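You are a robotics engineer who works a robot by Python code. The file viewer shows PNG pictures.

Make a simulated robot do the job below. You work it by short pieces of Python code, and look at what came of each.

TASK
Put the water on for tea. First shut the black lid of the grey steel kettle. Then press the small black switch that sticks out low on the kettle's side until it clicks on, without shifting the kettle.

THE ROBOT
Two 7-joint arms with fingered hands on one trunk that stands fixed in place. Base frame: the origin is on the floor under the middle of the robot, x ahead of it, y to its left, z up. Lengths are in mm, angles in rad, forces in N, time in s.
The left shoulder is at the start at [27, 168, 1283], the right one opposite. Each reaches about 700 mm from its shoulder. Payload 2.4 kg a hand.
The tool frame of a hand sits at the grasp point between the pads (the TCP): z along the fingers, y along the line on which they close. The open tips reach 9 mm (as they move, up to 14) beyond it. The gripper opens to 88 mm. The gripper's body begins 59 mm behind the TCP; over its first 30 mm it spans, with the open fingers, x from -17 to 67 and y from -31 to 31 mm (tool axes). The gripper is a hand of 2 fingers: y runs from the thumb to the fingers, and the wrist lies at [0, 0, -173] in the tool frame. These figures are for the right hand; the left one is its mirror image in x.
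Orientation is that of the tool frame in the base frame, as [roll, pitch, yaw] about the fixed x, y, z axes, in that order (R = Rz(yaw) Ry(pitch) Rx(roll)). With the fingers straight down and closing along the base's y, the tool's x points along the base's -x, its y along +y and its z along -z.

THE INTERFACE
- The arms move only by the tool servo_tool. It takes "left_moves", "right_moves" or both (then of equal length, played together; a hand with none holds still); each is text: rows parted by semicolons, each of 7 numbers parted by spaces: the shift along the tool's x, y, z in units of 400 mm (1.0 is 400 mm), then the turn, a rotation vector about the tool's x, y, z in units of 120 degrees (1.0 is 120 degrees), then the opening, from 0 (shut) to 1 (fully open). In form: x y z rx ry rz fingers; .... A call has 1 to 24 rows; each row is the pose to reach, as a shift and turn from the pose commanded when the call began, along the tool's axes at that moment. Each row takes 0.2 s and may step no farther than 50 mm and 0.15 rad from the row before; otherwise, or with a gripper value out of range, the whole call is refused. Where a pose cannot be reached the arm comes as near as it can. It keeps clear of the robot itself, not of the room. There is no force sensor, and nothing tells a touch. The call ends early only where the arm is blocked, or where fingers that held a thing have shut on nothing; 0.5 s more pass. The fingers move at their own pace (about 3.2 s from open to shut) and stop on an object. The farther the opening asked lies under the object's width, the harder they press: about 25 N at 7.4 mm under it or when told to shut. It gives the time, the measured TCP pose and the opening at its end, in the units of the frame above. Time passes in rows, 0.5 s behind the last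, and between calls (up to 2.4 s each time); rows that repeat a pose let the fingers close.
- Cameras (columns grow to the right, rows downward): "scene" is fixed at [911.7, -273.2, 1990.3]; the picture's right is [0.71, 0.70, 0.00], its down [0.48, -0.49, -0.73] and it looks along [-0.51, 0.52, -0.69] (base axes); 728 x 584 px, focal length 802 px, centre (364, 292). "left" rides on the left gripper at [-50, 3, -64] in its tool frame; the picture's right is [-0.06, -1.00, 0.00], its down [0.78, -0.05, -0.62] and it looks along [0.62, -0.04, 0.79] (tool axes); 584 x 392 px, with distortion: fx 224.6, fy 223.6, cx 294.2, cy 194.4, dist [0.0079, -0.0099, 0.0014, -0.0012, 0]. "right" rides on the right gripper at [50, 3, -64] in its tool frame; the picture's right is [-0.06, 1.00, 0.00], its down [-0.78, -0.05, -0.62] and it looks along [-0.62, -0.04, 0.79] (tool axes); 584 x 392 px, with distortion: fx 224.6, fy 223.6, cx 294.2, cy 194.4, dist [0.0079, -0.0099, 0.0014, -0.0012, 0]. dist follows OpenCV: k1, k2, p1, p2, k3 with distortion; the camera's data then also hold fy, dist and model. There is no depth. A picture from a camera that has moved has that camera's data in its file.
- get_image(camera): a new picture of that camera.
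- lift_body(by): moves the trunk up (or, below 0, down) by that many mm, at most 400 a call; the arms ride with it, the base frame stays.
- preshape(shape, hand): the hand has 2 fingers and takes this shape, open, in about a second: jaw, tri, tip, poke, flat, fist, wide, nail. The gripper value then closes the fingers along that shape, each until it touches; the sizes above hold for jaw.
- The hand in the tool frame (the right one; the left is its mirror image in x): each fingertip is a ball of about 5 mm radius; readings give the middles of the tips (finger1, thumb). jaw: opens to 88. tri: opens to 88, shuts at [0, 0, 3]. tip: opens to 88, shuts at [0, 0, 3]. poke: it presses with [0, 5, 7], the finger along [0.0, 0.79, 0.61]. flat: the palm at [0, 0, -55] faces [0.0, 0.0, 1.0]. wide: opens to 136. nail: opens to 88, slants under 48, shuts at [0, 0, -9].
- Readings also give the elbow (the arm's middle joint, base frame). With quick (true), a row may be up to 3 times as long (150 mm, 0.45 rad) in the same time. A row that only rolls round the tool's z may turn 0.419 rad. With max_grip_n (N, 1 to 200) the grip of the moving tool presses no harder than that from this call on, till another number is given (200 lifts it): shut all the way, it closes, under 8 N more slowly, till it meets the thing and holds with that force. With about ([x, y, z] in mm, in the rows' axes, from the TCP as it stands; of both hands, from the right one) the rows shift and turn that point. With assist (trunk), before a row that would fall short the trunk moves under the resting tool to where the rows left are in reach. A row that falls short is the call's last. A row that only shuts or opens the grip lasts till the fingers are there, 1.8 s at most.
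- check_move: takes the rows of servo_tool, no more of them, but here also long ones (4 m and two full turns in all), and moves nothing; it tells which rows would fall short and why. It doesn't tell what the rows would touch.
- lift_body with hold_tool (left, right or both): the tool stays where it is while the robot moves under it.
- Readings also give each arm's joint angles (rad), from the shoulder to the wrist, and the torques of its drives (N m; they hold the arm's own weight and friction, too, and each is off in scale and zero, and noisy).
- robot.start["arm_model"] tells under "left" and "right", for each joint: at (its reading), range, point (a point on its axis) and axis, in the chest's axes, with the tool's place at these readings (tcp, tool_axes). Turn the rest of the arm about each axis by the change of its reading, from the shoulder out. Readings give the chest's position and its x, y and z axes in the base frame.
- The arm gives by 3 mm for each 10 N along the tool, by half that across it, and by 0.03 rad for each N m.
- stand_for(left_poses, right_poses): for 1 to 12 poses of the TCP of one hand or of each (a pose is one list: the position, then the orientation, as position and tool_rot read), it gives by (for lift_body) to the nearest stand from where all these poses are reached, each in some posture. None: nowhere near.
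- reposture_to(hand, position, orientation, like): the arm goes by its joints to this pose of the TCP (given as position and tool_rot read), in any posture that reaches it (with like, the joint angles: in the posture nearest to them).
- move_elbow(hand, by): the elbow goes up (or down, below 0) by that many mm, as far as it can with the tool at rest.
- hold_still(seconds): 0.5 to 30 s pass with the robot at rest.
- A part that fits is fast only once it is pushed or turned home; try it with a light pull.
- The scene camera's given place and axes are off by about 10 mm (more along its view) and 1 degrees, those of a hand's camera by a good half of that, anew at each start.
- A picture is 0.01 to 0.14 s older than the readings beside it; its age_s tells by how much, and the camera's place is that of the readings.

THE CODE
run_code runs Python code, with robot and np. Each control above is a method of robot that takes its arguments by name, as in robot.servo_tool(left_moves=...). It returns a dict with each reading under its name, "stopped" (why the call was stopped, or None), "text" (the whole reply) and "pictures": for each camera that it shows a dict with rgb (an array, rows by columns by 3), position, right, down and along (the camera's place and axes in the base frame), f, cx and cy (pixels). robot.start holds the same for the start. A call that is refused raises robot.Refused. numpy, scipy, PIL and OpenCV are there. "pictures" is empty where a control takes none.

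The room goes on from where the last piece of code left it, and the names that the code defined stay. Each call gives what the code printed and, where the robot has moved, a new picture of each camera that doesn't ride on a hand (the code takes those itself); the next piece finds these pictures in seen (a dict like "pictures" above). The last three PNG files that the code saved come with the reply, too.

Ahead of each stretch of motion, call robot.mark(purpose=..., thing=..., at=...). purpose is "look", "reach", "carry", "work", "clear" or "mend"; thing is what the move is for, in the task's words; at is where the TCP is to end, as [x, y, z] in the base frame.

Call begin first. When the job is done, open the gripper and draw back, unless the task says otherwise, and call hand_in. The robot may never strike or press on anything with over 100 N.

Request:
begin()

```text
The code runs in /workdir/runs/start0.
time_s: 0.0
left_position: [220.0, 322.1, 1354.5]
left_tool_rot: [-3.139, -0.002, 3.141]
left_opening: 87.9
left_shape: jaw
left_fingertips: [[0.1, 49.1, 3.5], [0.4, -49.9, 3.2]]
left_joint angles: [0.365, 2.063, 0.288, 1.906, -0.862, 1.955, -1.105]
left_joint torques: [1.49, 6.44, 2.11, -1.92, 0.09, -0.06, 0.04]
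left_elbow: [8.2, 402.3, 1414.5]
right_position: [302.0, 31.3, 1375.5]
right_tool_rot: [-3.14, -0.001, -3.14]
right_opening: 88.1
right_shape: jaw
right_fingertips: [[-0.5, 48.8, 4.1], [0.2, -48.8, 2.7]]
right_joint angles: [2.143, 0.168, -1.243, 1.431, 2.098, -2.009, -0.096]
right_joint torques: [6.43, 0.86, 2.33, -1.55, -0.01, -0.09, 0.06]
right_elbow: [253.5, -186.6, 1431.3]
trunk travel left (down, up): [-511.0, 338.0]
chest position: [9.0, 1.1, 1282.4]
chest axes: [[0.9996, -0.0003, -0.0293], [0.0002, 1.0, -0.0015], [0.0293, 0.0015, 0.9996]]
at 0 s; pictures: scene
```

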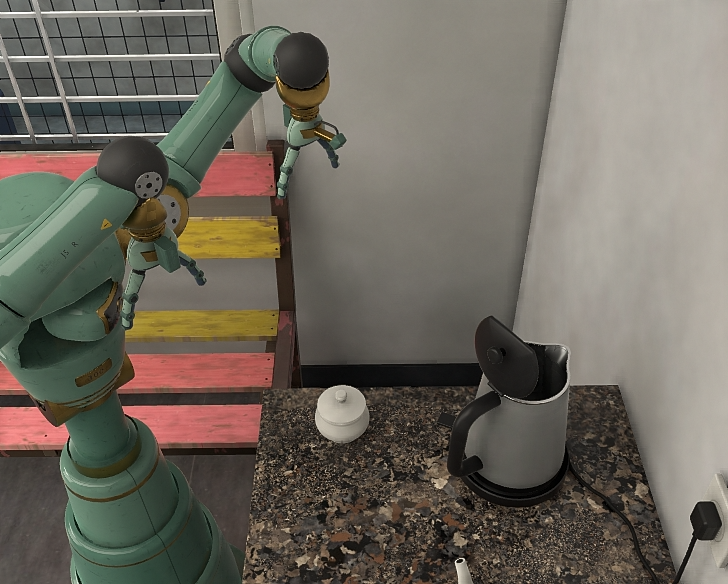

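```python
from PIL import Image
import json
print(robot.start.keys())
P={}
for c in ['scene','left','right']:
    r=robot.get_image(camera=c)
    p=r['pictures'][c]; P[c]=p
    print(c,{k:v for k,v in p.items() if k!='rgb'})
    im=Image.fromarray(p['rgb'])
    if c=='scene':
        im.crop((400,290,640,530)).resize((1200,1200),Image.LANCZOS).save('s.png')
    else:
        im.resize((1168,784),Image.LANCZOS).save(c+'.png')
print(robot.start['arm_model'])
```

```text
dict_keys(['stopped', 'text', 'time_s', 'left_position', 'left_tool_rot', 'left_opening', 'left_shape', 'left_fingertips', 'left_joint angles', 'left_joint torques', 'left_elbow', 'right_position', 'right_tool_rot', 'right_opening', 'right_shape', 'right_fingertips', 'right_joint angles', 'right_joint torques', 'right_elbow', 'trunk travel left (down, up)', 'chest position', 'chest axes', 'pictures', 'arm_model'])
scene {'position': array([ 911.7, -273.2, 1990.3]), 'right': array([0.714 , 0.7002, 0.    ]), 'down': array([ 0.4816, -0.4911, -0.7259]), 'along': array([-0.5083,  0.5183, -0.6878]), 'f': 802.3, 'cx': 364.0, 'cy': 292.0, 'age_s': 0.092}
left {'position': array([ 270.1,  324.5, 1417.6]), 'right': array([ 6.120e-02, -9.981e-01,  3.000e-04]), 'down': array([-0.7834, -0.0478,  0.6197]), 'along': array([-0.6185, -0.0382, -0.7848]), 'f': 224.6, 'cx': 294.2, 'cy': 194.4, 'fy': 223.6, 'dist': array([ 0.0079, -0.0099,  0.0014, -0.0012,  0.    ]), 'model': 'radial', 'age_s': 0.094}
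right {'position': array([ 252.3,   34.3, 1438.5]), 'right': array([ 0.0619,  0.9981, -0.0023]), 'down': array([ 0.7839, -0.0472,  0.6191]), 'along': array([ 0.6179, -0.0401, -0.7852]), 'f': 224.6, 'cx': 294.2, 'cy': 194.4, 'fy': 223.6, 'dist': array([ 0.0079, -0.0099,  0.0014, -0.0012,  0.    ]), 'model': 'radial', 'age_s': 0.09}
{'left': {'at': [0.36425, 2.06368, 0.28833, 1.90642, -0.86202, 1.95512, -1.10444], 'range': [[-1.15192, 2.96706], [-0.40143, 2.56563], [-2.56563, 2.56563], [0.03491, 2.51327], [-2.86234, 2.86234], [-2.00713, 2.00713], [-3.00197, 3.00197]], 'point': [[17.0, 101.8, 0.5], [17.0, 165.9, 0.6], [3.3, 237.3, 36.5], [-6.7, 400.2, 136.2], [61.3, 388.5, 184.8], [199.9, 317.5, 252.6], [201.5, 317.6, 197.6]], 'axis': [[0.0, -1.0, -0.0015], [0.9336, -0.0005, 0.3584], [0.1696, -0.8803, -0.443], [0.5682, 0.4547, -0.6858], [-0.8161, 0.4178, -0.3992], [0.4496, 0.8931, 0.0155], [-0.0306, -0.0019, 0.9995]], 'slides': [False, False, False, False, False, False, False], 'tcp': [205.2, 317.9, 79.6], 'tool_axes': [[-0.9995, 0.0004, -0.0306], [0.0003, 1.0, 0.0019], [0.0306, 0.0019, -0.9995]]}, 'right': {'at': [2.14344, 0.16825, -1.24337, 1.43082, 2.09823, -2.0094, -0.09617], 'range': [[-1.15192, 2.96706], [-0.40143, 2.56563], [-2.56563, 2.56563], [0.03491, 2.51327], [-2.86234, 2.86234], [-2.00713, 2.00713], [-3.00197, 3.00197]], 'point': [[17.0, -105.6, 0.2], [17.0, -169.7, 0.1], [84.2, -183.4, 43.5], [239.6, -189.6, 154.8], [268.2, -125.9, 202.2], [280.8, 27.0, 275.0], [282.4, 27.1, 220.0]], 'axis': [[0.0, -1.0, -0.0015], [0.5438, 0.0013, -0.8392], [0.8274, -0.1683, 0.5359], [-0.5601, -0.3182, 0.7649], [0.074, 0.9004, 0.4288], [0.9949, -0.0963, 0.0304], [0.0307, 0.0019, -0.9995]], 'slides': [False, False, False, False, False, False, False], 'tcp': [286.1, 27.3, 102.0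], 'tool_axes': [[-0.9995, 0.0003, -0.0307], [0.0002, 1.0, 0.0019], [0.0307, 0.0019, -0.9995]]}}
at 0 s; pictures: s.png, left.png, right.png
```

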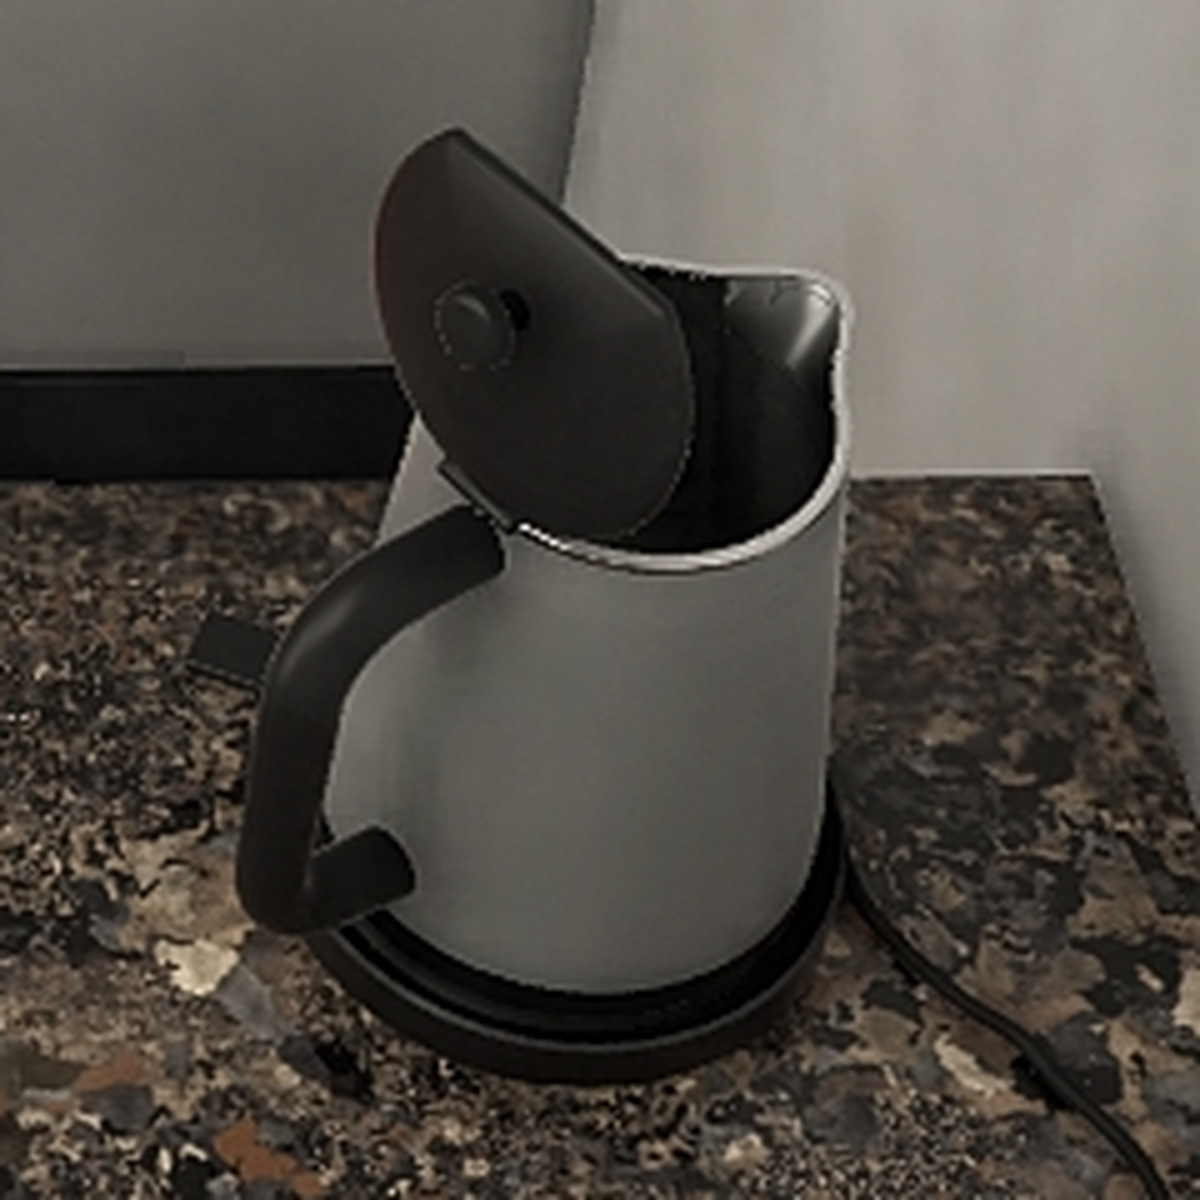

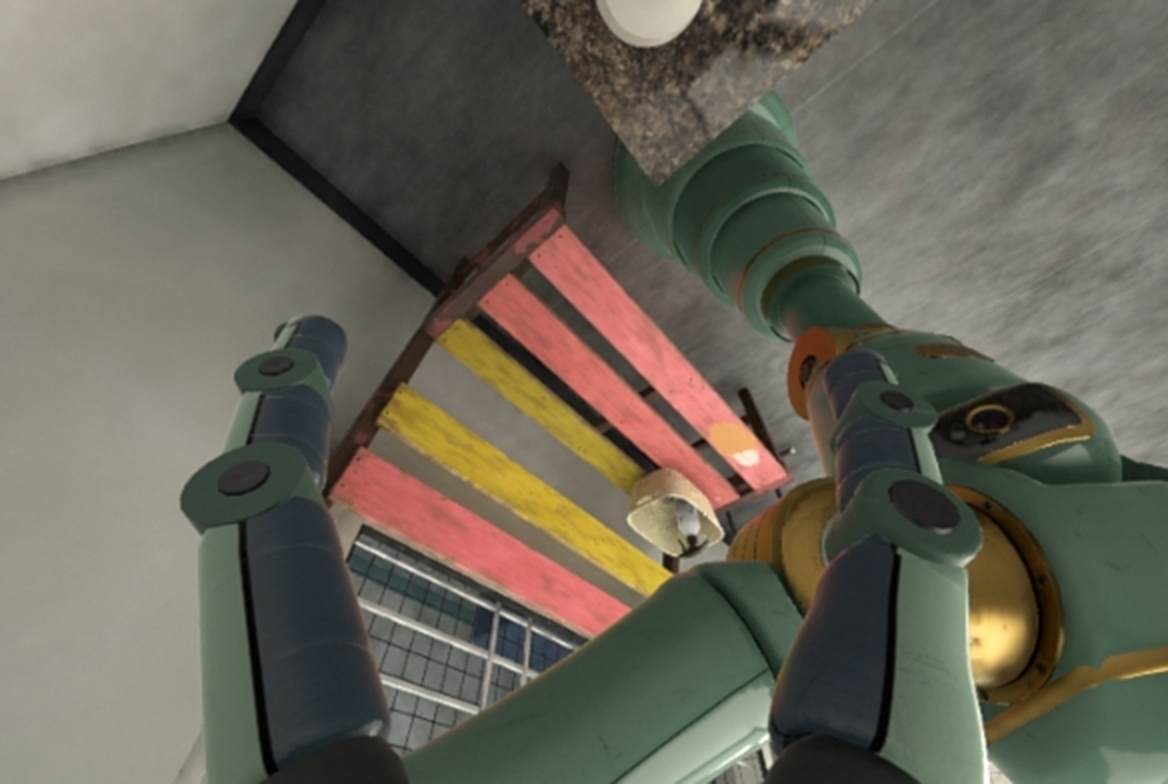

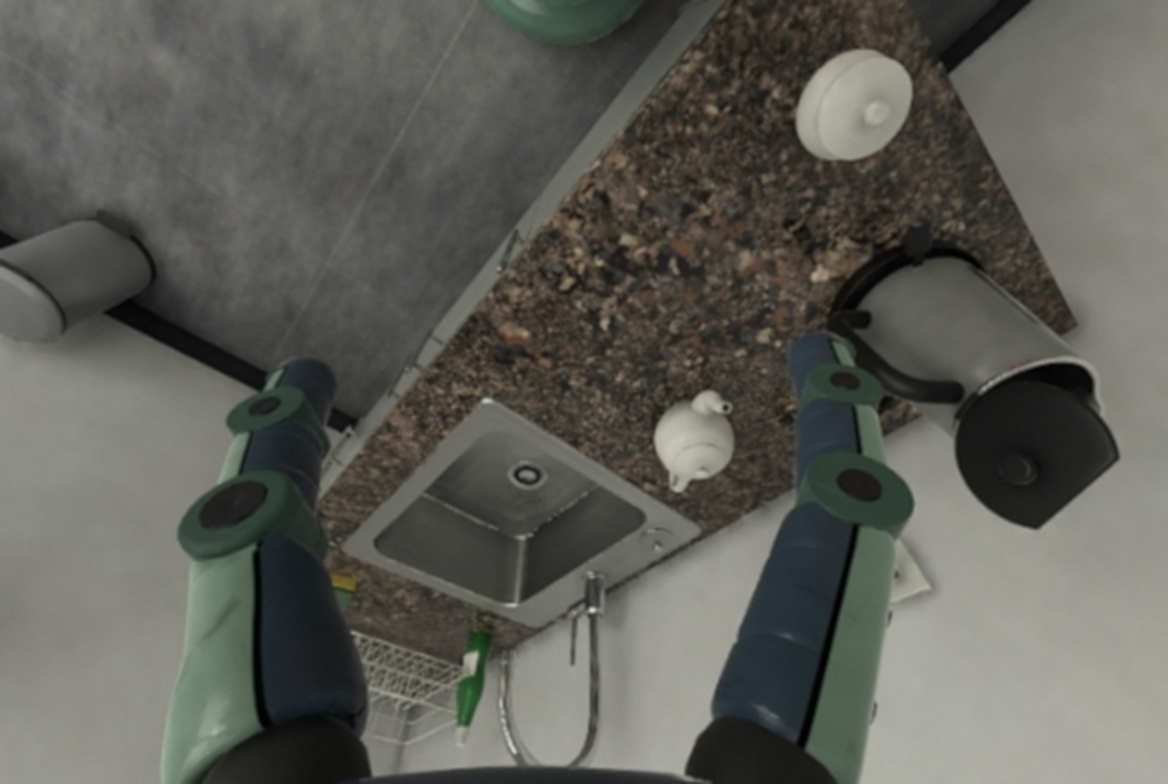

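```python
import cv2
from PIL import ImageDraw
def zoom(p,box,s,name,gam=0.6,grid=10,pts=None):
    a=(255*(p['rgb']/255.)**gam).astype(np.uint8)
    x0,y0,x1,y1=box
    im=Image.fromarray(a).crop(box).resize((int((x1-x0)*s),int((y1-y0)*s)),Image.BICUBIC)
    d=ImageDraw.Draw(im)
    if grid:
        for x in range((x0//grid+1)*grid,x1,grid):
            X=(x-x0+.5)*s; d.line([(X,0),(X,8)],fill=(255,255,0)); d.text((X-8,9),str(x),fill=(255,255,0))
            for y in range((y0//grid+1)*grid,y1,grid):
                Y=(y-y0+.5)*s; d.ellipse([X-1,Y-1,X+1,Y+1],fill=(0,255,255))
        for y in range((y0//grid+1)*grid,y1,grid):
            Y=(y-y0+.5)*s; d.line([(0,Y),(8,Y)],fill=(255,255,0)); d.text((10,Y-5),str(y),fill=(255,255,0))
    if pts is not None:
        for u,v in pts:
            X=(u-x0+.5)*s;Y=(v-y0+.5)*s; d.ellipse([X-2,Y-2,X+2,Y+2],fill=(255,0,0))
    im.save(name)
zoom(P['scene'],(425,305,590,515),6,'s.png')
zoom(P['right'],(400,100,575,275),6,'r.png')
```

```text
at 0 s; pictures: s.png, r.png
```

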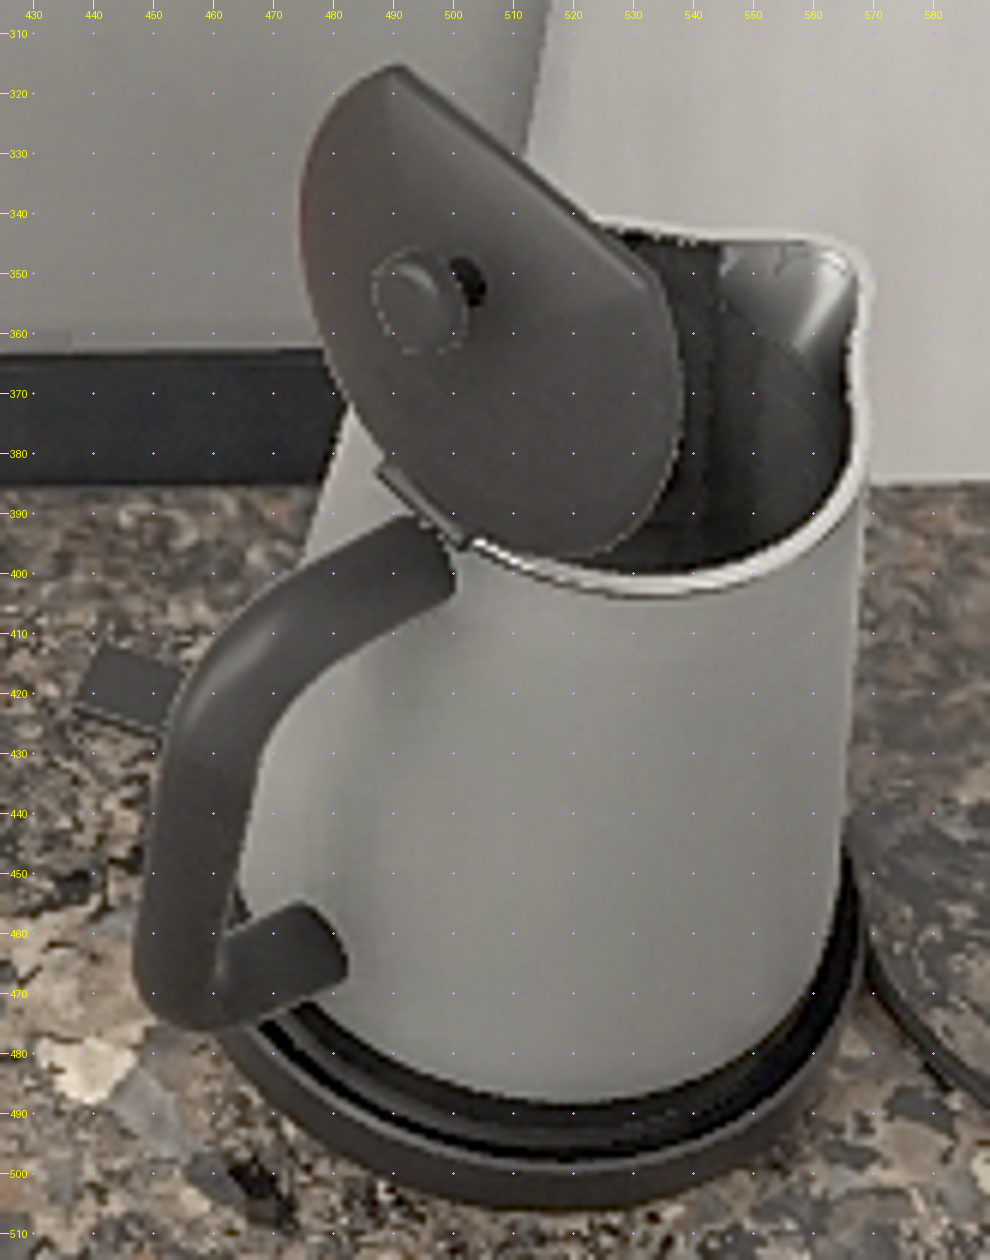

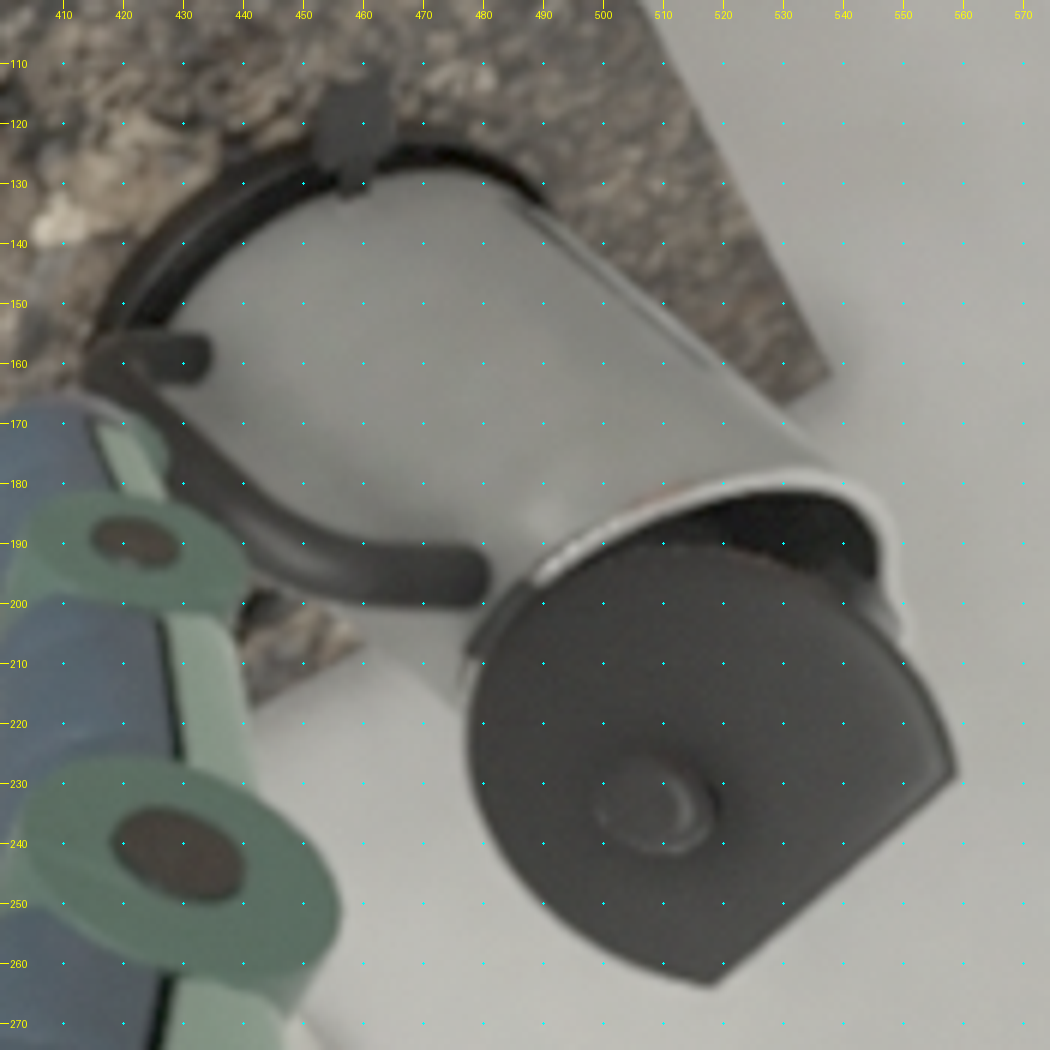

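```python
np.set_printoptions(precision=3,suppress=True)
def ray(p,uv):
    u,v=uv
    if 'dist' in p:
        K=np.array([[p['f'],0,p['cx']],[0,p['fy'],p['cy']],[0,0,1]])
        x,y=cv2.undistortPoints(np.array([[[u,v]]],float),K,np.array(p['dist'],float))[0,0]
    else:
        x=(u-p['cx'])/p['f'];y=(v-p['cy'])/p['f']
    d=p['along']+x*p['right']+y*p['down']
    return np.array(p['position'],float),d/np.linalg.norm(d)
def proj(p,X):
    X=np.atleast_2d(np.array(X,float))-p['position']
    c=np.stack([X@p['right'],X@p['down'],X@p['along']],1)
    if 'dist' in p:
        K=np.array([[p['f'],0,p['cx']],[0,p['fy'],p['cy']],[0,0,1]])
        return cv2.projectPoints(c,np.zeros(3),np.zeros(3),K,np.array(p['dist'],float))[0][:,0]
    return np.stack([p['cx']+p['f']*c[:,0]/c[:,2],p['cy']+p['f']*c[:,1]/c[:,2]],1)
def tri(obs):
    A=np.zeros((3,3));b=np.zeros(3);rs=[]
    for p,uv in obs:
        o,d=ray(p,uv);M=np.eye(3)-np.outer(d,d);A+=M;b+=M@o;rs.append((o,M))
    X=np.linalg.solve(A,b)
    return X,[round(float(np.linalg.norm(M@(X-o))),1) for o,M in rs]
def onz(p,uv,z):
    o,d=ray(p,uv);return o+d*(z-o[2])/d[2]
S,Rr=P['scene'],P['right']
pairs={'lidcornerA':((490.5,315.5),(559,228.5)),'lidcornerB':((533,350.5),(518,264)),'knob':((493.5,355),(507.5,234)),
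'hingeA':((487.5,382.5),(487.5,197)),'hingeB':((501.5,395),(477.5,208.5)),'sw_out1':((442,411.5),(464,112)),'sw_out2':((437,422.5),(453,115)),
'counter corner':((618,385),(538,162)),'sugar knob':((341,395),(438,56.5)),'speck':((440,483),(409.5,136.5)),'handle low':((478,461),(433,159)),'handle top':((497,397),(480,196)),'spout teapot':((460,561),(364,204))}
for k,(a,b) in pairs.items():
    print(k,*tri([(S,a),(Rr,b)]))
print('corner left', tri([(S,(263,389)),(P['left'],(329,92))]))
for h in ['left','right']:
    from scipy.spatial.transform import Rotation as Rot
    Rm=Rot.from_euler('xyz',robot.start[h+'_tool_rot']).as_matrix()
    print(h,proj(S,[np.array(robot.start[h+'_position'])+Rm@np.array(t) for t in robot.start[h+'_fingertips']]))
pts=np.vstack([proj(S,[np.array(robot.start[h+'_position'])+Rot.from_euler('xyz',robot.start[h+'_tool_rot']).as_matrix()@np.array(t) for t in robot.start[h+'_fingertips']]) for h in ['left','right']])
zoom(S,(100,90,360,340),4.5,'s.png',pts=pts,gam=.8)
```

```text
lidcornerA [ 501.314  387.215 1226.163] [1.3, 1.3]
lidcornerB [ 580.705  372.431 1228.147] [2.0, 2.0]
knob [ 536.949  351.53  1202.535] [1.8, 1.8]
hingeA [ 525.75   366.171 1125.158] [1.7, 1.7]
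hingeB [ 553.623  361.263 1125.074] [2.3, 2.3]
sw_out1 [433.05  392.875 949.579] [4.2, 4.2]
sw_out2 [439.755 373.294 945.859] [3.6, 3.6]
counter corner [596.191 678.648 909.095] [3.7, 3.7]
sugar knob [317.68  277.303 995.228] [3.5, 3.5]
speck [502.726 309.876 909.18 ] [3.9, 3.9]
handle low [539.003 352.293 962.493] [2.8, 2.8]
handle top [ 541.351  372.381 1102.882] [0.6, 0.6]
spout teapot [ 635.253  188.32  1005.404] [1.0, 1.0]
corner left (array([152.958, 244.298, 904.937]), [3.2, 3.2])
left [[333.54  159.787]
 [280.101 189.336]]
right [[200.097 276.613]
 [126.8   318.76 ]]
at 0 s; pictures: s.png
```

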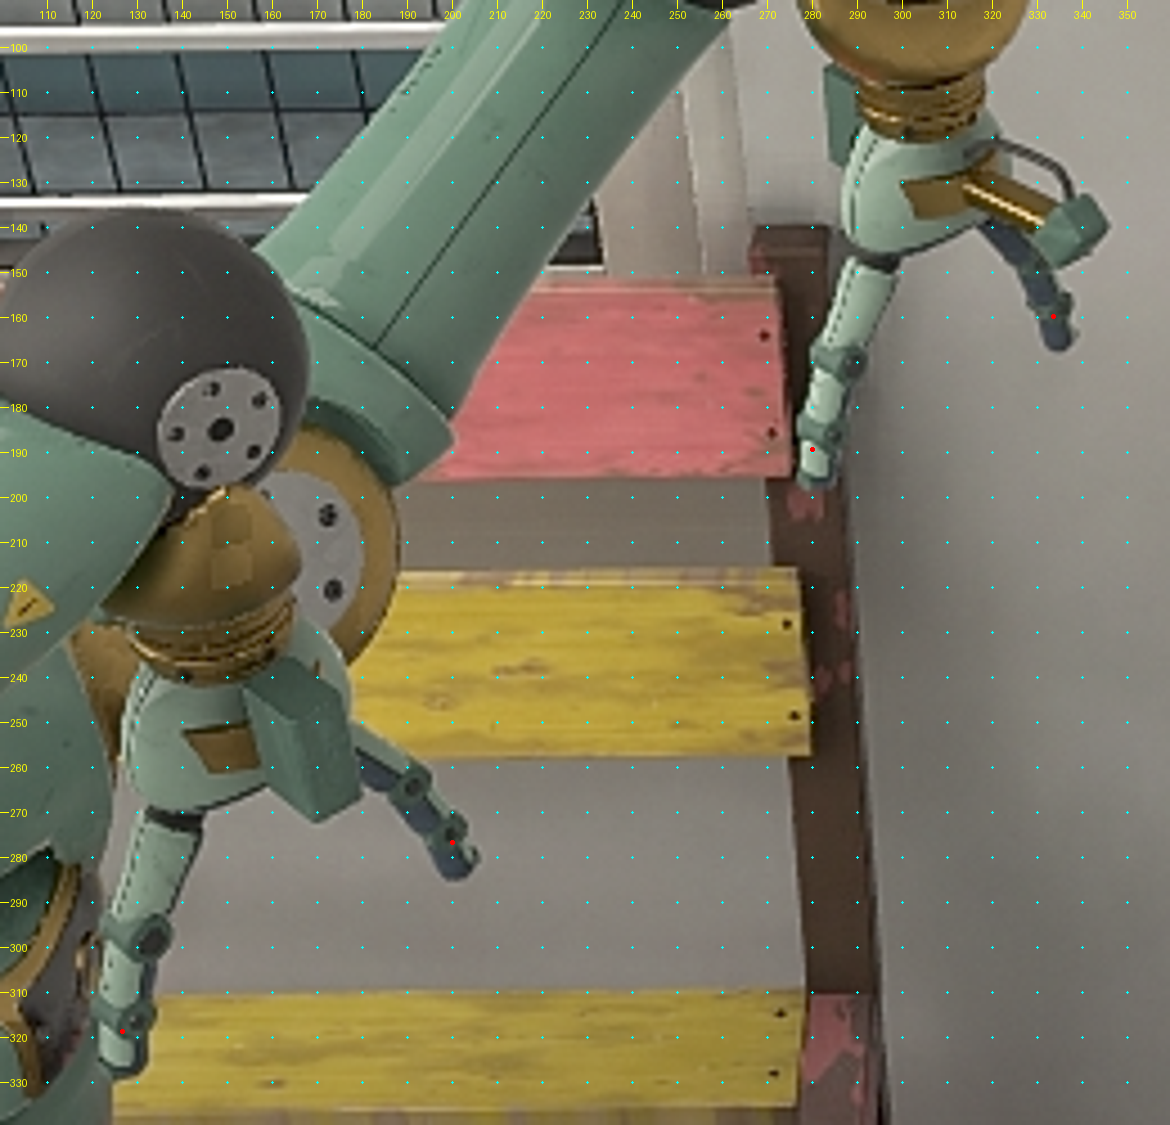

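```python
from scipy.spatial.transform import Rotation as Rot, Slerp
from scipy.optimize import least_squares
def Rtool(az,el,roll=0):
    az,el=np.radians([az,el])
    z=np.array([np.cos(az)*np.cos(el),np.sin(az)*np.cos(el),np.sin(el)])
    y=np.array([-np.sin(az),np.cos(az),0]);x=np.cross(y,z)
    return np.stack([x,y,z],1)@Rot.from_euler('z',roll,degrees=True).as_matrix()
cmd=[np.array(robot.start['left_position'],float),Rot.from_euler('xyz',robot.start['left_tool_rot']).as_matrix()]
def rows(poses,g,base=None):
    p0,R0=base or cmd
    if np.isscalar(g): g=[g]*len(poses)
    out=[]
    for (p,R),gg in zip(poses,g):
        s=R0.T@(p-p0)/400; r=Rot.from_matrix(R0.T@R).as_rotvec()/np.radians(120)
        out.append(' '.join('%.5f'%v for v in [*s,*r,gg]))
    return '; '.join(out)
H=np.array([540,364,1123.]);a=np.array([.983,-.183,0]);f=np.array([.183,.983,0]);Z=np.array([0,0,1.])
def lidpt(th,r,l,h):
    t=np.radians(th);return H+l*a+r*(np.cos(t)*f+np.sin(t)*Z)+h*(-np.sin(t)*f+np.cos(t)*Z)
pre=(lidpt(81,85,-25,75),Rtool(58,-25))
test=[pre,(lidpt(81,80,-10,15),Rtool(58,-25)),(lidpt(40,80,-10,15),Rtool(52,-42)),(lidpt(0,80,-10,15),Rtool(45,-55)),(lidpt(0,80,-10,70),Rtool(40,-55)),(np.array([430,380,1150.]),Rtool(25,-52)),(np.array([445,386,935.]),Rtool(20,-52))]
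print(pre)
print(robot.check_move(left_moves=rows(test,0))['text'])
```

```text
(array([ 504.302,  308.829, 1218.686]), array([[-0.224, -0.848,  0.48 ],
       [-0.358,  0.53 ,  0.769],
       [-0.906,  0.   , -0.423]]))
left hand would fall short: row 7 (row 7: joint 1, 5 at its end (1 is at the shoulder); short by 38.0 mm and 0.017 rad; another posture of the arm reaches the last pose; with assist the robot looks for a place from which the rows are in reach)
left fingertips at the last pose, as now bent (base frame): [[430.0, 432.0, 934.0], [463.0, 339.0, 934.0]]
at 0 s; pictures: scene
```

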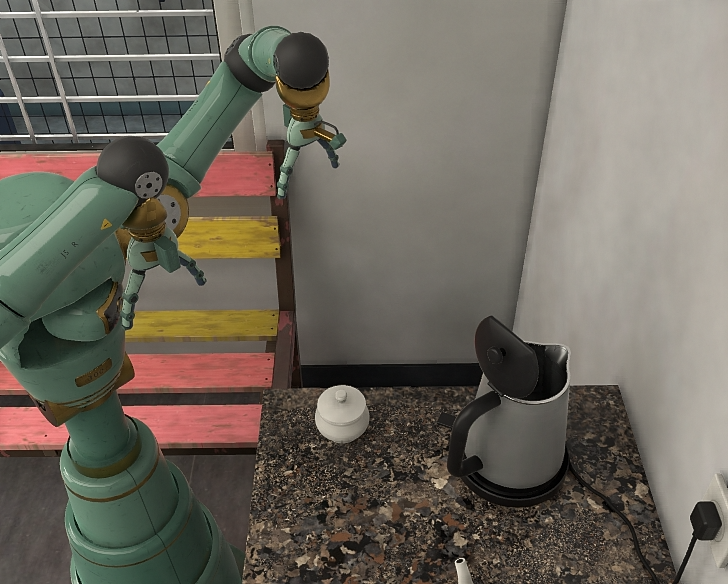

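```python
AM=robot.start['arm_model']['left']
q0=np.array(AM['at']);rng=np.array(AM['range']);pt=np.array(AM['point']);ax=np.array(AM['axis']);ax/=np.linalg.norm(ax,axis=1)[:,None]
Cp=np.array(robot.start['chest position']);CR=np.array(robot.start['chest axes']).T
def fk(q,dz=0):
    R=np.eye(3);t=np.zeros(3);J=[]
    for i in range(7):
        J.append(R@pt[i]+t)
        Ri=Rot.from_rotvec(ax[i]*(q[i]-q0[i])).as_matrix()
        t=t+R@(pt[i]-Ri@pt[i]);R=R@Ri
    o=Cp+[0,0,dz]
    return o+CR@(R@np.array(AM['tcp'])+t),CR@R@np.array(AM['tool_axes']).T,o+np.array(J)@CR.T
print(fk(q0))
def ik(p,R,qs,dz=0,w=1.0):
    def res(q):
        pp,RR,_=fk(q,dz)
        return np.r_[pp-p,200*Rot.from_matrix(R.T@RR).as_rotvec(),w*(q-qs)]
    s=least_squares(res,np.clip(qs,rng[:,0]+1e-3,rng[:,1]-1e-3),bounds=(rng[:,0],rng[:,1]))
    return s.x,np.linalg.norm(s.fun[:6])
def interp(A,B,n):
    sl=Slerp([0,1],Rot.from_matrix([A[1],B[1]]))
    return [(A[0]+(B[0]-A[0])*k/n,sl(k/n).as_matrix()) for k in range(1,n+1)]
q=q0.copy();prev=cmd
for T in test:
    for p,R in interp(prev,T,8): q,e=ik(p,R,q)
    prev=T;print(q,round(e,1),fk(q)[2][3],fk(q)[2][5])
print('postures at switch')
rs=np.random.RandomState(0)
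for i in range(14):
    q,e=ik(*test[-1],rs.uniform(rng[:,0],rng[:,1]),w=.2);print(q,round(e,1),fk(q)[2][3])
```

```text
(array([ 216.514,  319.058, 1355.479]), array([[-1.   ,  0.001,  0.001],
       [ 0.001,  1.   ,  0.   ],
       [-0.001,  0.   , -1.   ]]), array([[  26.028,  102.896, 1282.249],
       [  26.044,  166.996, 1282.253],
       [  13.416,  238.454, 1318.433],
       [   6.373,  401.506, 1418.142],
       [  75.768,  389.859, 1464.747],
       [ 216.285,  318.919, 1528.566],
       [ 216.273,  318.936, 1473.541]]))
[-0.933  2.566  0.666  1.639 -2.161  1.467  0.508] 0.0 [ 231.742  300.003 1399.909] [ 421.289  175.691 1291.76 ]
[-1.003  2.513  0.625  1.453 -2.219  1.3    0.415] 0.0 [ 233.115  312.967 1380.535] [ 446.742  230.429 1277.44 ]
[-1.044  2.379  0.705  1.207 -1.927  1.029 -0.07 ] 0.0 [ 218.451  340.87  1363.44 ] [ 460.529  315.126 1301.7  ]
[-1.152  2.452  0.536  0.877 -1.324  0.808 -0.613] 0.0 [ 236.153  328.087 1343.482] [ 474.671  374.183 1279.777]
[-1.038  2.424  0.581  0.875 -1.287  0.895 -0.793] 0.0 [ 224.06   333.436 1365.512] [ 468.819  380.581 1334.78 ]
[-0.485  2.032  0.234  1.886 -1.957  0.817 -0.312] 0.0 [ 111.193  406.242 1378.979] [ 333.463  334.841 1286.38 ]
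[-1.152  2.384  0.073  1.614 -2.862  0.33   0.835] 38.6 [ 219.247  351.394 1332.409] [ 337.53   349.619 1110.862]
postures at switch
[ 0.414  1.001 -0.659  1.465 -2.575  0.827 -0.73 ] 0.0 [ 106.64   385.484 1142.203]
[ 1.065  1.145 -1.644  1.466  0.603 -0.623  2.869] 0.0 [ 142.799  401.843 1211.13 ]
[ 1.459 -0.103  2.22   1.465  2.555  0.778  3.002] 0.0 [ 292.327  160.724 1228.423]
[ 1.086  0.466  1.689  0.035 -1.156 -0.702  1.163] 89.0 [ 224.451  312.726 1167.198]
[ 1.539  1.044 -2.351  1.465  0.517 -0.484 -3.002] 0.0 [ 177.449  390.869 1253.999]
[ 0.784 -0.217  1.247  1.465  2.862  1.106 -2.458] 0.0 [ 217.576  134.033 1092.316]
[ 1.363 -0.166  2.071  1.465 -0.557 -0.844  0.004] 0.0 [ 286.167  146.018 1206.489]
[ 1.539  1.044 -2.351  1.465  0.517 -0.484 -3.002] 0.0 [ 177.445  390.871 1253.996]
[ 0.62  -0.141  1.004  1.465 -0.168 -1.149  0.892] 0.0 [ 189.765  151.907 1065.884]
[ 0.238  0.427  0.197  1.465 -2.855  1.103 -1.436] 0.0 [ 103.507  283.687 1049.378]
[ 1.655  0.108  2.566  1.465 -0.599 -0.601 -0.544] 0.0 [ 294.103  210.902 1274.61 ]
[ 1.112  1.143 -1.71   1.465 -2.541  0.611 -0.244] 0.0 [ 145.546  401.591 1214.965]
[ 0.784 -0.217  1.247  1.465  2.862  1.106 -2.458] 0.0 [ 217.576  134.034 1092.315]
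[ 0.241  0.415  0.21   1.465 -2.862  1.107 -1.45 ] 0.0 [ 104.302  281.164 1048.395]
at 0 s; pictures: none, as the robot has not moved
```

```python
def ik_el(p,R,qs,ez,dz=0,lim=True):
    def res(q):
        pp,RR,J=fk(q,dz)
        return np.r_[pp-p,200*Rot.from_matrix(R.T@RR).as_rotvec(),.2*(J[3][2]-ez),.05*(q-qs)]
    s=least_squares(res,np.clip(qs,rng[:,0]+1e-3,rng[:,1]-1e-3),bounds=(rng[:,0],rng[:,1]))
    return s.x,np.linalg.norm(s.fun[:6])
q=q0.copy();prev=cmd
for T in test:
    for p,R in interp(prev,T,8): q,e=ik(p,R,q)
    prev=T;print('pose',T[0])
    qq=q.copy()
    for ez in range(1400,1090,-15):
        qq,e=ik_el(*T,qq,ez)
        if (1400-ez)%45==0: print('   ',qq,round(e,1),fk(qq)[2][3].round())
```

```text
pose [ 504.302  308.829 1218.686]
    [-0.933  2.566  0.666  1.639 -2.161  1.467  0.508] 0.0 [ 232.  300. 1400.]
    [-1.138  2.419  1.013  1.639 -2.364  1.649  0.358] 0.0 [ 232.  328. 1355.]
    [-1.152  2.409  1.036  1.641 -2.378  1.657  0.348] 0.5 [ 232.  330. 1352.]
    [-1.152  2.406  1.036  1.645 -2.38   1.657  0.348] 1.1 [ 231.  331. 1352.]
    [-1.152  2.404  1.037  1.648 -2.383  1.656  0.348] 1.6 [ 231.  331. 1352.]
    [-1.152  2.401  1.038  1.651 -2.385  1.655  0.348] 2.2 [ 230.  332. 1352.]
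    [-1.152  2.398  1.038  1.654 -2.387  1.655  0.348] 2.7 [ 230.  333. 1351.]
pose [ 529.749  363.569 1204.362]
    [-0.959  2.566  0.523  1.455 -2.159  1.243  0.458] 0.4 [ 234.  303. 1392.]
    [-1.118  2.415  0.857  1.453 -2.349  1.408  0.32 ] 0.0 [ 230.  331. 1355.]
    [-1.152  2.392  0.92   1.456 -2.384  1.432  0.294] 0.5 [ 229.  335. 1348.]
    [-1.152  2.388  0.922  1.46  -2.387  1.432  0.294] 1.1 [ 228.  336. 1348.]
    [-1.152  2.385  0.923  1.463 -2.39   1.432  0.294] 1.7 [ 228.  337. 1348.]
    [-1.152  2.381  0.925  1.467 -2.393  1.432  0.294] 2.3 [ 227.  337. 1348.]
    [-1.152  2.377  0.926  1.471 -2.396  1.432  0.294] 2.9 [ 227.  338. 1347.]
pose [ 539.62   416.594 1185.914]
    [-0.913  2.566  0.295  1.208 -1.648  0.805 -0.007] 0.1 [ 228.  308. 1397.]
    [-1.086  2.347  0.802  1.207 -1.982  1.073 -0.09 ] 0.0 [ 217.  346. 1355.]
    [-1.152  2.306  0.942  1.211 -2.059  1.13  -0.12 ] 0.5 [ 215.  353. 1343.]
    [-1.152  2.302  0.945  1.216 -2.063  1.13  -0.119] 1.1 [ 214.  353. 1343.]
    [-1.152  2.297  0.947  1.222 -2.067  1.13  -0.117] 1.8 [ 214.  354. 1342.]
    [-1.152  2.293  0.949  1.227 -2.072  1.13  -0.116] 2.5 [ 213.  355. 1342.]
    [-1.152  2.289  0.952  1.233 -2.076  1.13  -0.114] 3.2 [ 212.  356. 1342.]
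pose [ 544.81  444.47 1138.  ]
    [-1.075  2.566  0.207  0.91  -1.003  0.667 -0.673] 2.5 [ 243.  309. 1362.]
    [-1.105  2.537  0.299  0.877 -1.081  0.714 -0.666] 0.0 [ 243.  314. 1355.]
    [-1.152  2.446  0.547  0.884 -1.34   0.811 -0.607] 0.5 [ 235.  329. 1343.]
    [-1.152  2.437  0.562  0.893 -1.36   0.814 -0.6  ] 1.2 [ 234.  331. 1343.]
    [-1.152  2.428  0.575  0.901 -1.379  0.817 -0.592] 1.9 [ 233.  333. 1343.]
    [-1.152  2.42   0.588  0.91  -1.398  0.82  -0.586] 2.6 [ 232.  334. 1342.]
    [-1.152  2.412  0.601  0.918 -1.415  0.823 -0.579] 3.3 [ 230.  336. 1342.]
pose [ 544.81  444.47 1193.  ]
    [-0.959  2.566  0.184  0.887 -0.876  0.742 -0.894] 0.9 [ 232.  310. 1386.]
    [-1.092  2.374  0.759  0.875 -1.437  0.962 -0.776] 0.0 [ 222.  341. 1355.]
    [-1.152  2.332  0.934  0.881 -1.572  1.023 -0.767] 0.5 [ 219.  347. 1344.]
    [-1.152  2.326  0.939  0.89  -1.582  1.023 -0.762] 1.2 [ 218.  349. 1344.]
    [-1.152  2.32   0.945  0.899 -1.591  1.023 -0.757] 1.9 [ 217.  350. 1344.]
    [-1.152  2.314  0.95   0.908 -1.599  1.023 -0.752] 2.7 [ 216.  351. 1344.]
    [-1.152  2.308  0.956  0.917 -1.608  1.023 -0.748] 3.4 [ 215.  352. 1343.]
pose [ 430.  380. 1150.]
    [-0.449  2.131  0.121  1.886 -1.927  0.716 -0.255] 0.0 [ 117.  394. 1400.]
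    [-0.568  1.931  0.396  1.886 -1.994  0.922 -0.371] 0.0 [ 106.  416. 1355.]
    [-0.987  1.781  0.95   1.886 -2.07   1.103 -0.477] 0.0 [ 101.  427. 1310.]
    [-1.152  1.758  1.142  1.889 -2.089  1.136 -0.499] 0.7 [ 100.  428. 1300.]
    [-1.152  1.754  1.142  1.892 -2.091  1.133 -0.5  ] 1.6 [  99.  428. 1300.]
    [-1.152  1.749  1.142  1.895 -2.093  1.131 -0.501] 2.5 [  98.  429. 1299.]
    [-1.152  1.745  1.142  1.899 -2.095  1.128 -0.501] 3.4 [  96.  429. 1299.]
pose [445. 386. 935.]
    [-1.152  2.398  0.063  1.612 -2.862  0.329  0.852] 38.6 [ 222.  349. 1333.]
    [-1.152  2.388  0.07   1.613 -2.862  0.33   0.841] 38.6 [ 220.  350. 1333.]
    [-1.152  2.379  0.076  1.614 -2.862  0.331  0.829] 38.6 [ 218.  352. 1332.]
    [-1.152  2.369  0.083  1.615 -2.862  0.333  0.818] 38.6 [ 217.  354. 1331.]
    [-1.152  2.358  0.089  1.617 -2.862  0.334  0.806] 38.7 [ 215.  356. 1331.]
    [-1.152  2.348  0.096  1.618 -2.862  0.335  0.795] 38.7 [ 213.  358. 1330.]
    [-1.152  2.338  0.103  1.619 -2.862  0.337  0.783] 38.9 [ 212.  360. 1329.]
at 0 s; pictures: none, as the robot has not moved
```

```python
mid=(np.array([420,285,1260.]),Rtool(42,-38))
for seed in [np.array([0.8,1.05,-1.2,1.465,-2.55,0.7,-0.5]),np.array([0.8,1.05,-1.2,1.465,.6,-0.7,2.6])]:
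  q=seed.copy();prev=test[-1]
  for T in test[::-1]+[mid]:
    for p,R in interp(prev,T,8): q,e=ik_el(p,R,q,1230)
    prev=T;print('pose',T[0])
    for ez in [1300,1260,1220,1180,1140]:
        qq,e=ik_el(*T,q,ez)
        print('   ',qq,round(e,1),fk(qq)[2][3].round())
  print()
```

```text
pose [445. 386. 935.]
    [ 1.658  0.969 -2.566  1.468 -2.696  0.437  0.343] 0.8 [ 193.  381. 1269.]
    [ 1.589  1.016 -2.439  1.465 -2.651  0.465  0.218] 0.0 [ 183.  387. 1260.]
    [ 1.174  1.138 -1.797  1.465 -2.545  0.595 -0.203] 0.0 [ 149.  401. 1220.]
    [ 0.708  1.117 -1.137  1.465 -2.538  0.718 -0.494] 0.0 [ 124.  399. 1180.]
    [ 0.402  0.992 -0.636  1.465 -2.578  0.834 -0.744] 0.0 [ 106.  384. 1140.]
pose [ 430.  380. 1150.]
    [ 1.976  1.381 -1.984  1.886 -2.089  1.14  -0.5  ] 0.0 [ 101.  428. 1300.]
    [ 1.125  1.369 -1.018  1.886 -2.168  1.287 -0.598] 0.0 [ 101.  427. 1260.]
    [ 0.694  1.244 -0.467  1.886 -2.262  1.43  -0.707] 0.0 [ 106.  419. 1220.]
    [ 0.549  1.074 -0.19   1.886 -2.379  1.571 -0.838] 0.0 [ 116.  402. 1180.]
    [ 0.516  0.863  0.009  1.886 -2.541  1.714 -1.015] 0.0 [ 133.  372. 1140.]
pose [ 544.81  444.47 1193.  ]
    [ 1.676  0.866 -1.482  0.875 -2.03   1.253 -0.829] 0.0 [ 221.  355. 1300.]
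    [ 1.398  0.779 -0.808  0.875 -2.459  1.428 -0.972] 0.0 [ 232.  343. 1260.]
    [ 1.261  0.621 -0.292  0.888 -2.862  1.525 -1.152] 0.9 [ 247.  318. 1233.]
    [ 1.238  0.625 -0.28   0.921 -2.862  1.531 -1.147] 3.4 [ 245.  319. 1228.]
    [ 1.218  0.63  -0.268  0.95  -2.862  1.535 -1.144] 5.7 [ 243.  320. 1224.]
pose [ 544.81  444.47 1138.  ]
    [ 1.728  0.84  -1.876  0.877 -1.859  1.068 -0.62 ] 0.0 [ 225.  351. 1300.]
    [ 1.441  0.836 -1.228  0.877 -2.243  1.252 -0.724] 0.0 [ 225.  350. 1260.]
    [ 1.201  0.697 -0.56   0.878 -2.69   1.401 -0.916] 0.0 [ 235.  329. 1220.]
    [ 1.139  0.625 -0.334  0.901 -2.862  1.438 -0.999] 1.7 [ 239.  318. 1206.]
    [ 1.12   0.63  -0.323  0.929 -2.862  1.442 -0.995] 4.0 [ 237.  319. 1203.]
pose [ 539.62   416.594 1185.914]
    [ 1.708  0.904 -1.685  1.207 -2.301  1.302 -0.249] 0.0 [ 214.  363. 1300.]
    [ 1.429  0.881 -1.195  1.207 -2.534  1.429 -0.394] 0.0 [ 217.  359. 1260.]
    [ 1.194  0.769 -0.722  1.207 -2.806  1.524 -0.582] 0.0 [ 225.  342. 1220.]
    [ 1.152  0.741 -0.631  1.217 -2.862  1.536 -0.623] 1.3 [ 226.  337. 1212.]
    [ 1.142  0.744 -0.62   1.228 -2.862  1.536 -0.625] 2.9 [ 224.  338. 1210.]
pose [ 529.749  363.569 1204.362]
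    [ 1.712  0.836 -1.766  1.453 -2.613  1.571  0.111] 0.0 [ 227.  349. 1300.]
    [ 1.46   0.836 -1.375  1.453 -2.812  1.647 -0.055] 0.0 [ 226.  349. 1260.]
    [ 1.396  0.826 -1.272  1.454 -2.862  1.66  -0.102] 1.0 [ 226.  348. 1250.]
    [ 1.389  0.827 -1.26   1.455 -2.862  1.66  -0.108] 2.2 [ 226.  348. 1248.]
    [ 1.381  0.827 -1.247  1.457 -2.862  1.661 -0.114] 3.5 [ 225.  348. 1247.]
pose [ 504.302  308.829 1218.686]
    [ 1.697  0.801 -1.678  1.639 -2.615  1.802  0.156] 0.0 [ 233.  342. 1300.]
    [ 1.461  0.791 -1.342  1.639 -2.814  1.876 -0.012] 0.0 [ 234.  340. 1260.]
    [ 1.403  0.781 -1.257  1.64  -2.862  1.888 -0.057] 1.0 [ 234.  339. 1250.]
    [ 1.397  0.781 -1.246  1.642 -2.862  1.889 -0.062] 2.3 [ 234.  339. 1249.]
    [ 1.39   0.782 -1.234  1.644 -2.862  1.889 -0.067] 3.6 [ 234.  339. 1248.]
pose [ 420.  285. 1260.]
    [ 1.669  1.069 -1.322  2.106 -2.325  1.901 -0.063] 0.0 [ 179.  391. 1300.]
    [ 1.399  1.01  -0.992  2.106 -2.451  2.007 -0.188] 0.5 [ 189.  384. 1265.]
    [ 1.341  1.003 -0.925  2.111 -2.481  2.007 -0.219] 3.7 [ 189.  383. 1257.]
    [ 1.279  0.993 -0.855  2.116 -2.514  2.007 -0.254] 7.2 [ 189.  382. 1248.]
    [ 1.213  0.977 -0.779  2.122 -2.553  2.007 -0.293] 10.9 [ 188.  380. 1238.]

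pose [445. 386. 935.]
    [ 1.364  1.112 -2.054  1.457  0.643 -0.539  3.002] 5.0 [ 161.  399. 1237.]
    [ 1.307  1.121 -1.981  1.462  0.611 -0.558  3.002] 2.2 [ 157.  400. 1232.]
    [ 1.174  1.138 -1.797  1.466  0.596 -0.595  2.94 ] 0.0 [ 149.  401. 1220.]
    [ 0.708  1.117 -1.137  1.466  0.603 -0.717  2.649] 0.0 [ 124.  399. 1180.]
    [ 0.401  0.992 -0.637  1.466  0.563 -0.833  2.399] 0.0 [ 106.  384. 1140.]
pose [ 430.  380. 1150.]
    [ 1.977  1.382 -1.986  1.887  1.052 -1.14   2.642] 0.0 [ 100.  428. 1300.]
    [ 1.124  1.369 -1.017  1.887  0.973 -1.287  2.544] 0.0 [ 101.  427. 1260.]
    [ 0.692  1.244 -0.466  1.887  0.88  -1.429  2.435] 0.0 [ 106.  419. 1220.]
    [ 0.548  1.074 -0.189  1.887  0.763 -1.57   2.304] 0.0 [ 116.  402. 1180.]
    [ 0.515  0.863  0.009  1.887  0.601 -1.714  2.127] 0.0 [ 133.  373. 1140.]
pose [ 544.81  444.47 1193.  ]
    [ 1.676  0.866 -1.484  0.877  1.113 -1.253  2.314] 0.0 [ 221.  355. 1300.]
    [ 1.398  0.781 -0.811  0.877  0.685 -1.428  2.172] 0.0 [ 232.  343. 1260.]
    [ 1.249  0.426  0.148  0.881 -0.141 -1.538  1.781] 0.3 [ 265.  282. 1224.]
    [ 1.226  0.423  0.157  0.918 -0.14  -1.546  1.779] 3.0 [ 264.  282. 1219.]
    [ 1.206  0.42   0.166  0.951 -0.14  -1.551  1.777] 5.6 [ 263.  281. 1214.]
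pose [ 544.81  444.47 1138.  ]
    [ 1.728  0.841 -1.876  0.879  1.282 -1.068  2.523] 0.0 [ 225.  351. 1300.]
    [ 1.441  0.837 -1.23   0.879  0.899 -1.252  2.419] 0.0 [ 225.  350. 1260.]
    [ 1.201  0.699 -0.563  0.879  0.454 -1.401  2.228] 0.0 [ 235.  330. 1220.]
    [ 1.125  0.391  0.191  0.893 -0.2   -1.447  1.889] 1.0 [ 259.  275. 1193.]
    [ 1.104  0.387  0.199  0.927 -0.199 -1.453  1.886] 3.6 [ 258.  274. 1188.]
pose [ 539.62   416.594 1185.914]
    [ 1.709  0.905 -1.686  1.209  0.84  -1.302  2.894] 0.0 [ 214.  363. 1300.]
    [ 1.429  0.882 -1.196  1.209  0.608 -1.428  2.749] 0.0 [ 217.  359. 1260.]
    [ 1.194  0.77  -0.723  1.209  0.336 -1.524  2.561] 0.0 [ 224.  342. 1220.]
    [ 1.041  0.525 -0.206  1.208 -0.066 -1.564  2.269] 0.0 [ 241.  297. 1180.]
    [ 1.028  0.28   0.174  1.221 -0.419 -1.5    2.013] 1.4 [ 258.  246. 1166.]
pose [ 529.749  363.569 1204.362]
    [ 1.376  0.817 -1.23   1.445  0.261 -1.666  3.002] 3.5 [ 227.  346. 1246.]
    [ 1.354  0.814 -1.203  1.451  0.239 -1.67   3.002] 1.1 [ 227.  346. 1243.]
    [ 1.227  0.77  -0.997  1.454  0.113 -1.688  2.903] 0.0 [ 227.  339. 1220.]
    [ 1.037  0.633 -0.633  1.454 -0.139 -1.685  2.688] 0.0 [ 231.  314. 1180.]
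    [ 0.902  0.371 -0.218  1.453 -0.489 -1.589  2.393] 0.0 [ 238.  259. 1140.]
pose [ 504.302  308.829 1218.686]
    [ 1.335  0.756 -1.146  1.632  0.208 -1.904  3.002] 3.7 [ 236.  334. 1238.]
    [ 1.318  0.754 -1.128  1.636  0.19  -1.906  3.002] 1.5 [ 235.  334. 1235.]
    [ 1.242  0.725 -1.018  1.64   0.107 -1.916  2.94 ] 0.0 [ 235.  329. 1220.]
    [ 1.057  0.599 -0.708  1.64  -0.147 -1.911  2.721] 0.0 [ 237.  305. 1180.]
    [ 0.909  0.382 -0.38   1.639 -0.464 -1.829  2.449] 0.0 [ 239.  258. 1140.]
pose [ 420.  285. 1260.]
    [ 1.509  1.041 -1.125  2.103  0.751 -1.964  3.002] 1.5 [ 185.  388. 1280.]
    [ 1.398  1.011 -0.991  2.107  0.691 -2.007  2.954] 0.5 [ 189.  384. 1265.]
    [ 1.34   1.004 -0.925  2.112  0.661 -2.007  2.923] 3.7 [ 189.  383. 1256.]
    [ 1.278  0.993 -0.854  2.117  0.627 -2.007  2.888] 7.2 [ 188.  382. 1247.]
    [ 1.212  0.978 -0.778  2.123  0.588 -2.007  2.849] 10.9 [ 188.  380. 1237.]
at 0 s; pictures: none, as the robot has not moved
```

```python
mid=(np.array([410,295,1270.]),Rtool(32,-52,-5))
for ez in [1320,1300,1280,1260]:
    qm,e=ik_el(*mid,np.array([1.4,1.0,-1.0,2,-2.4,1.9,-.2]),ez);print(qm,e,fk(qm)[2][3])
qm,e=ik_el(*mid,np.array([1.4,1.0,-1.0,2,-2.4,1.9,-.2]),1285)
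for s in np.linspace(0,1,11):
    p,R,J=fk(q0+s*(qm-q0));print(round(s,1),p.round(),R[:,2],J[3].round(),J[5].round())
```

```text
[ 1.852  1.165 -1.395  2.005 -1.968  1.754 -0.205] 1.541028451158826e-05 [ 152.381  404.604 1319.999]
[ 1.644  1.138 -1.142  2.005 -2.03   1.84  -0.245] 6.990514774715343e-06 [ 161.491  401.906 1300.   ]
[ 1.467  1.091 -0.918  2.005 -2.1    1.926 -0.294] 5.2043511868762245e-06 [ 171.21   396.704 1280.   ]
[ 1.33   1.03  -0.733  2.005 -2.177  2.007 -0.351] 0.07156684299252784 [ 181.016  389.2   1260.969]
0.0 [ 217.  319. 1355.] [ 0.001  0.    -1.   ] [   6.  402. 1418.] [ 216.  319. 1529.]
0.1 [ 223.  345. 1336.] [ 0.051 -0.003 -0.999] [   3.  415. 1392.] [ 214.  345. 1509.]
0.2 [ 232.  364. 1316.] [ 0.091 -0.    -0.996] [   6.  425. 1365.] [ 216.  364. 1488.]
0.3 [ 246.  376. 1294.] [ 0.127  0.009 -0.992] [  14.  432. 1340.] [ 224.  374. 1466.]
0.4 [ 264.  381. 1275.] [ 0.161  0.028 -0.987] [  28.  436. 1318.] [ 236.  376. 1446.]
0.5 [ 285.  380. 1259.] [ 0.197  0.056 -0.979] [  46.  437. 1299.] [ 251.  370. 1429.]
0.6 [ 309.  373. 1248.] [ 0.24   0.095 -0.966] [  68.  435. 1285.] [ 268.  356. 1416.]
0.7 [ 335.  360. 1244.] [ 0.292  0.144 -0.945] [  93.  430. 1276.] [ 285.  335. 1407.]
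0.8 [ 362.  342. 1246.] [ 0.357  0.201 -0.912] [ 119.  422. 1273.] [ 300.  307. 1404.]
0.9 [ 387.  320. 1254.] [ 0.434  0.264 -0.862] [ 144.  412. 1276.] [ 312.  274. 1404.]
1.0 [ 410.  295. 1270.] [ 0.522  0.326 -0.788] [ 169.  398. 1285.] [ 320.  238. 1406.]
at 0 s; pictures: none, as the robot has not moved
```

```python
def eul(R): return Rot.from_matrix(R).as_euler('xyz').tolist()
robot.mark(purpose='reach',thing='black lid of the kettle',at=mid[0].tolist())
r=robot.reposture_to(hand='left',position=mid[0].tolist(),orientation=eul(mid[1]),like=qm.tolist())
print(r['text'])
cmd=[mid[0].copy(),mid[1].copy()]
def snap(c): return robot.get_image(camera=c)['pictures'][c]
L1=snap('left');R1=snap('right');S1=snap('scene');r1=r
zoom(L1,(0,0,584,392),2.2,'l.png',gam=.7,grid=50)
zoom(R1,(0,0,584,392),2.2,'r.png',gam=.7,grid=50)
```

```text
time_s: 3.1
left_position: [410.2, 295.7, 1270.1]
left_tool_rot: [-3.068, 0.655, -2.471]
left_opening: 87.9
left_shape: jaw
left_fingertips: [[0.1, 49.1, 3.5], [0.4, -49.9, 3.2]]
left_joint angles: [1.641, 1.143, -1.127, 2.026, -2.019, 1.852, -0.234]
left_joint torques: [6.34, -0.7, 2.74, -0.58, -0.02, -0.01, 0.09]
left_elbow: [160.2, 403.1, 1298.5]
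right_position: [302.0, 31.3, 1375.4]
right_tool_rot: [-3.14, -0.001, -3.14]
right_opening: 88.1
right_shape: jaw
right_fingertips: [[-0.5, 48.8, 4.1], [0.4, -50.0, 3.8]]
right_joint angles: [2.149, 0.169, -1.25, 1.435, 2.105, -2.004, -0.094]
right_joint torques: [6.36, 1.28, 2.58, -1.45, 0.0, -0.08, 0.03]
right_elbow: [253.6, -188.9, 1429.2]
trunk travel left (down, up): [-511.0, 338.0]
chest position: [10.2, 1.1, 1282.8]
chest axes: [[0.9995, -0.0001, -0.03], [0.0, 1.0, -0.0013], [0.03, 0.0013, 0.9995]]
at 3 s; pictures: scene, l.png, r.png
```

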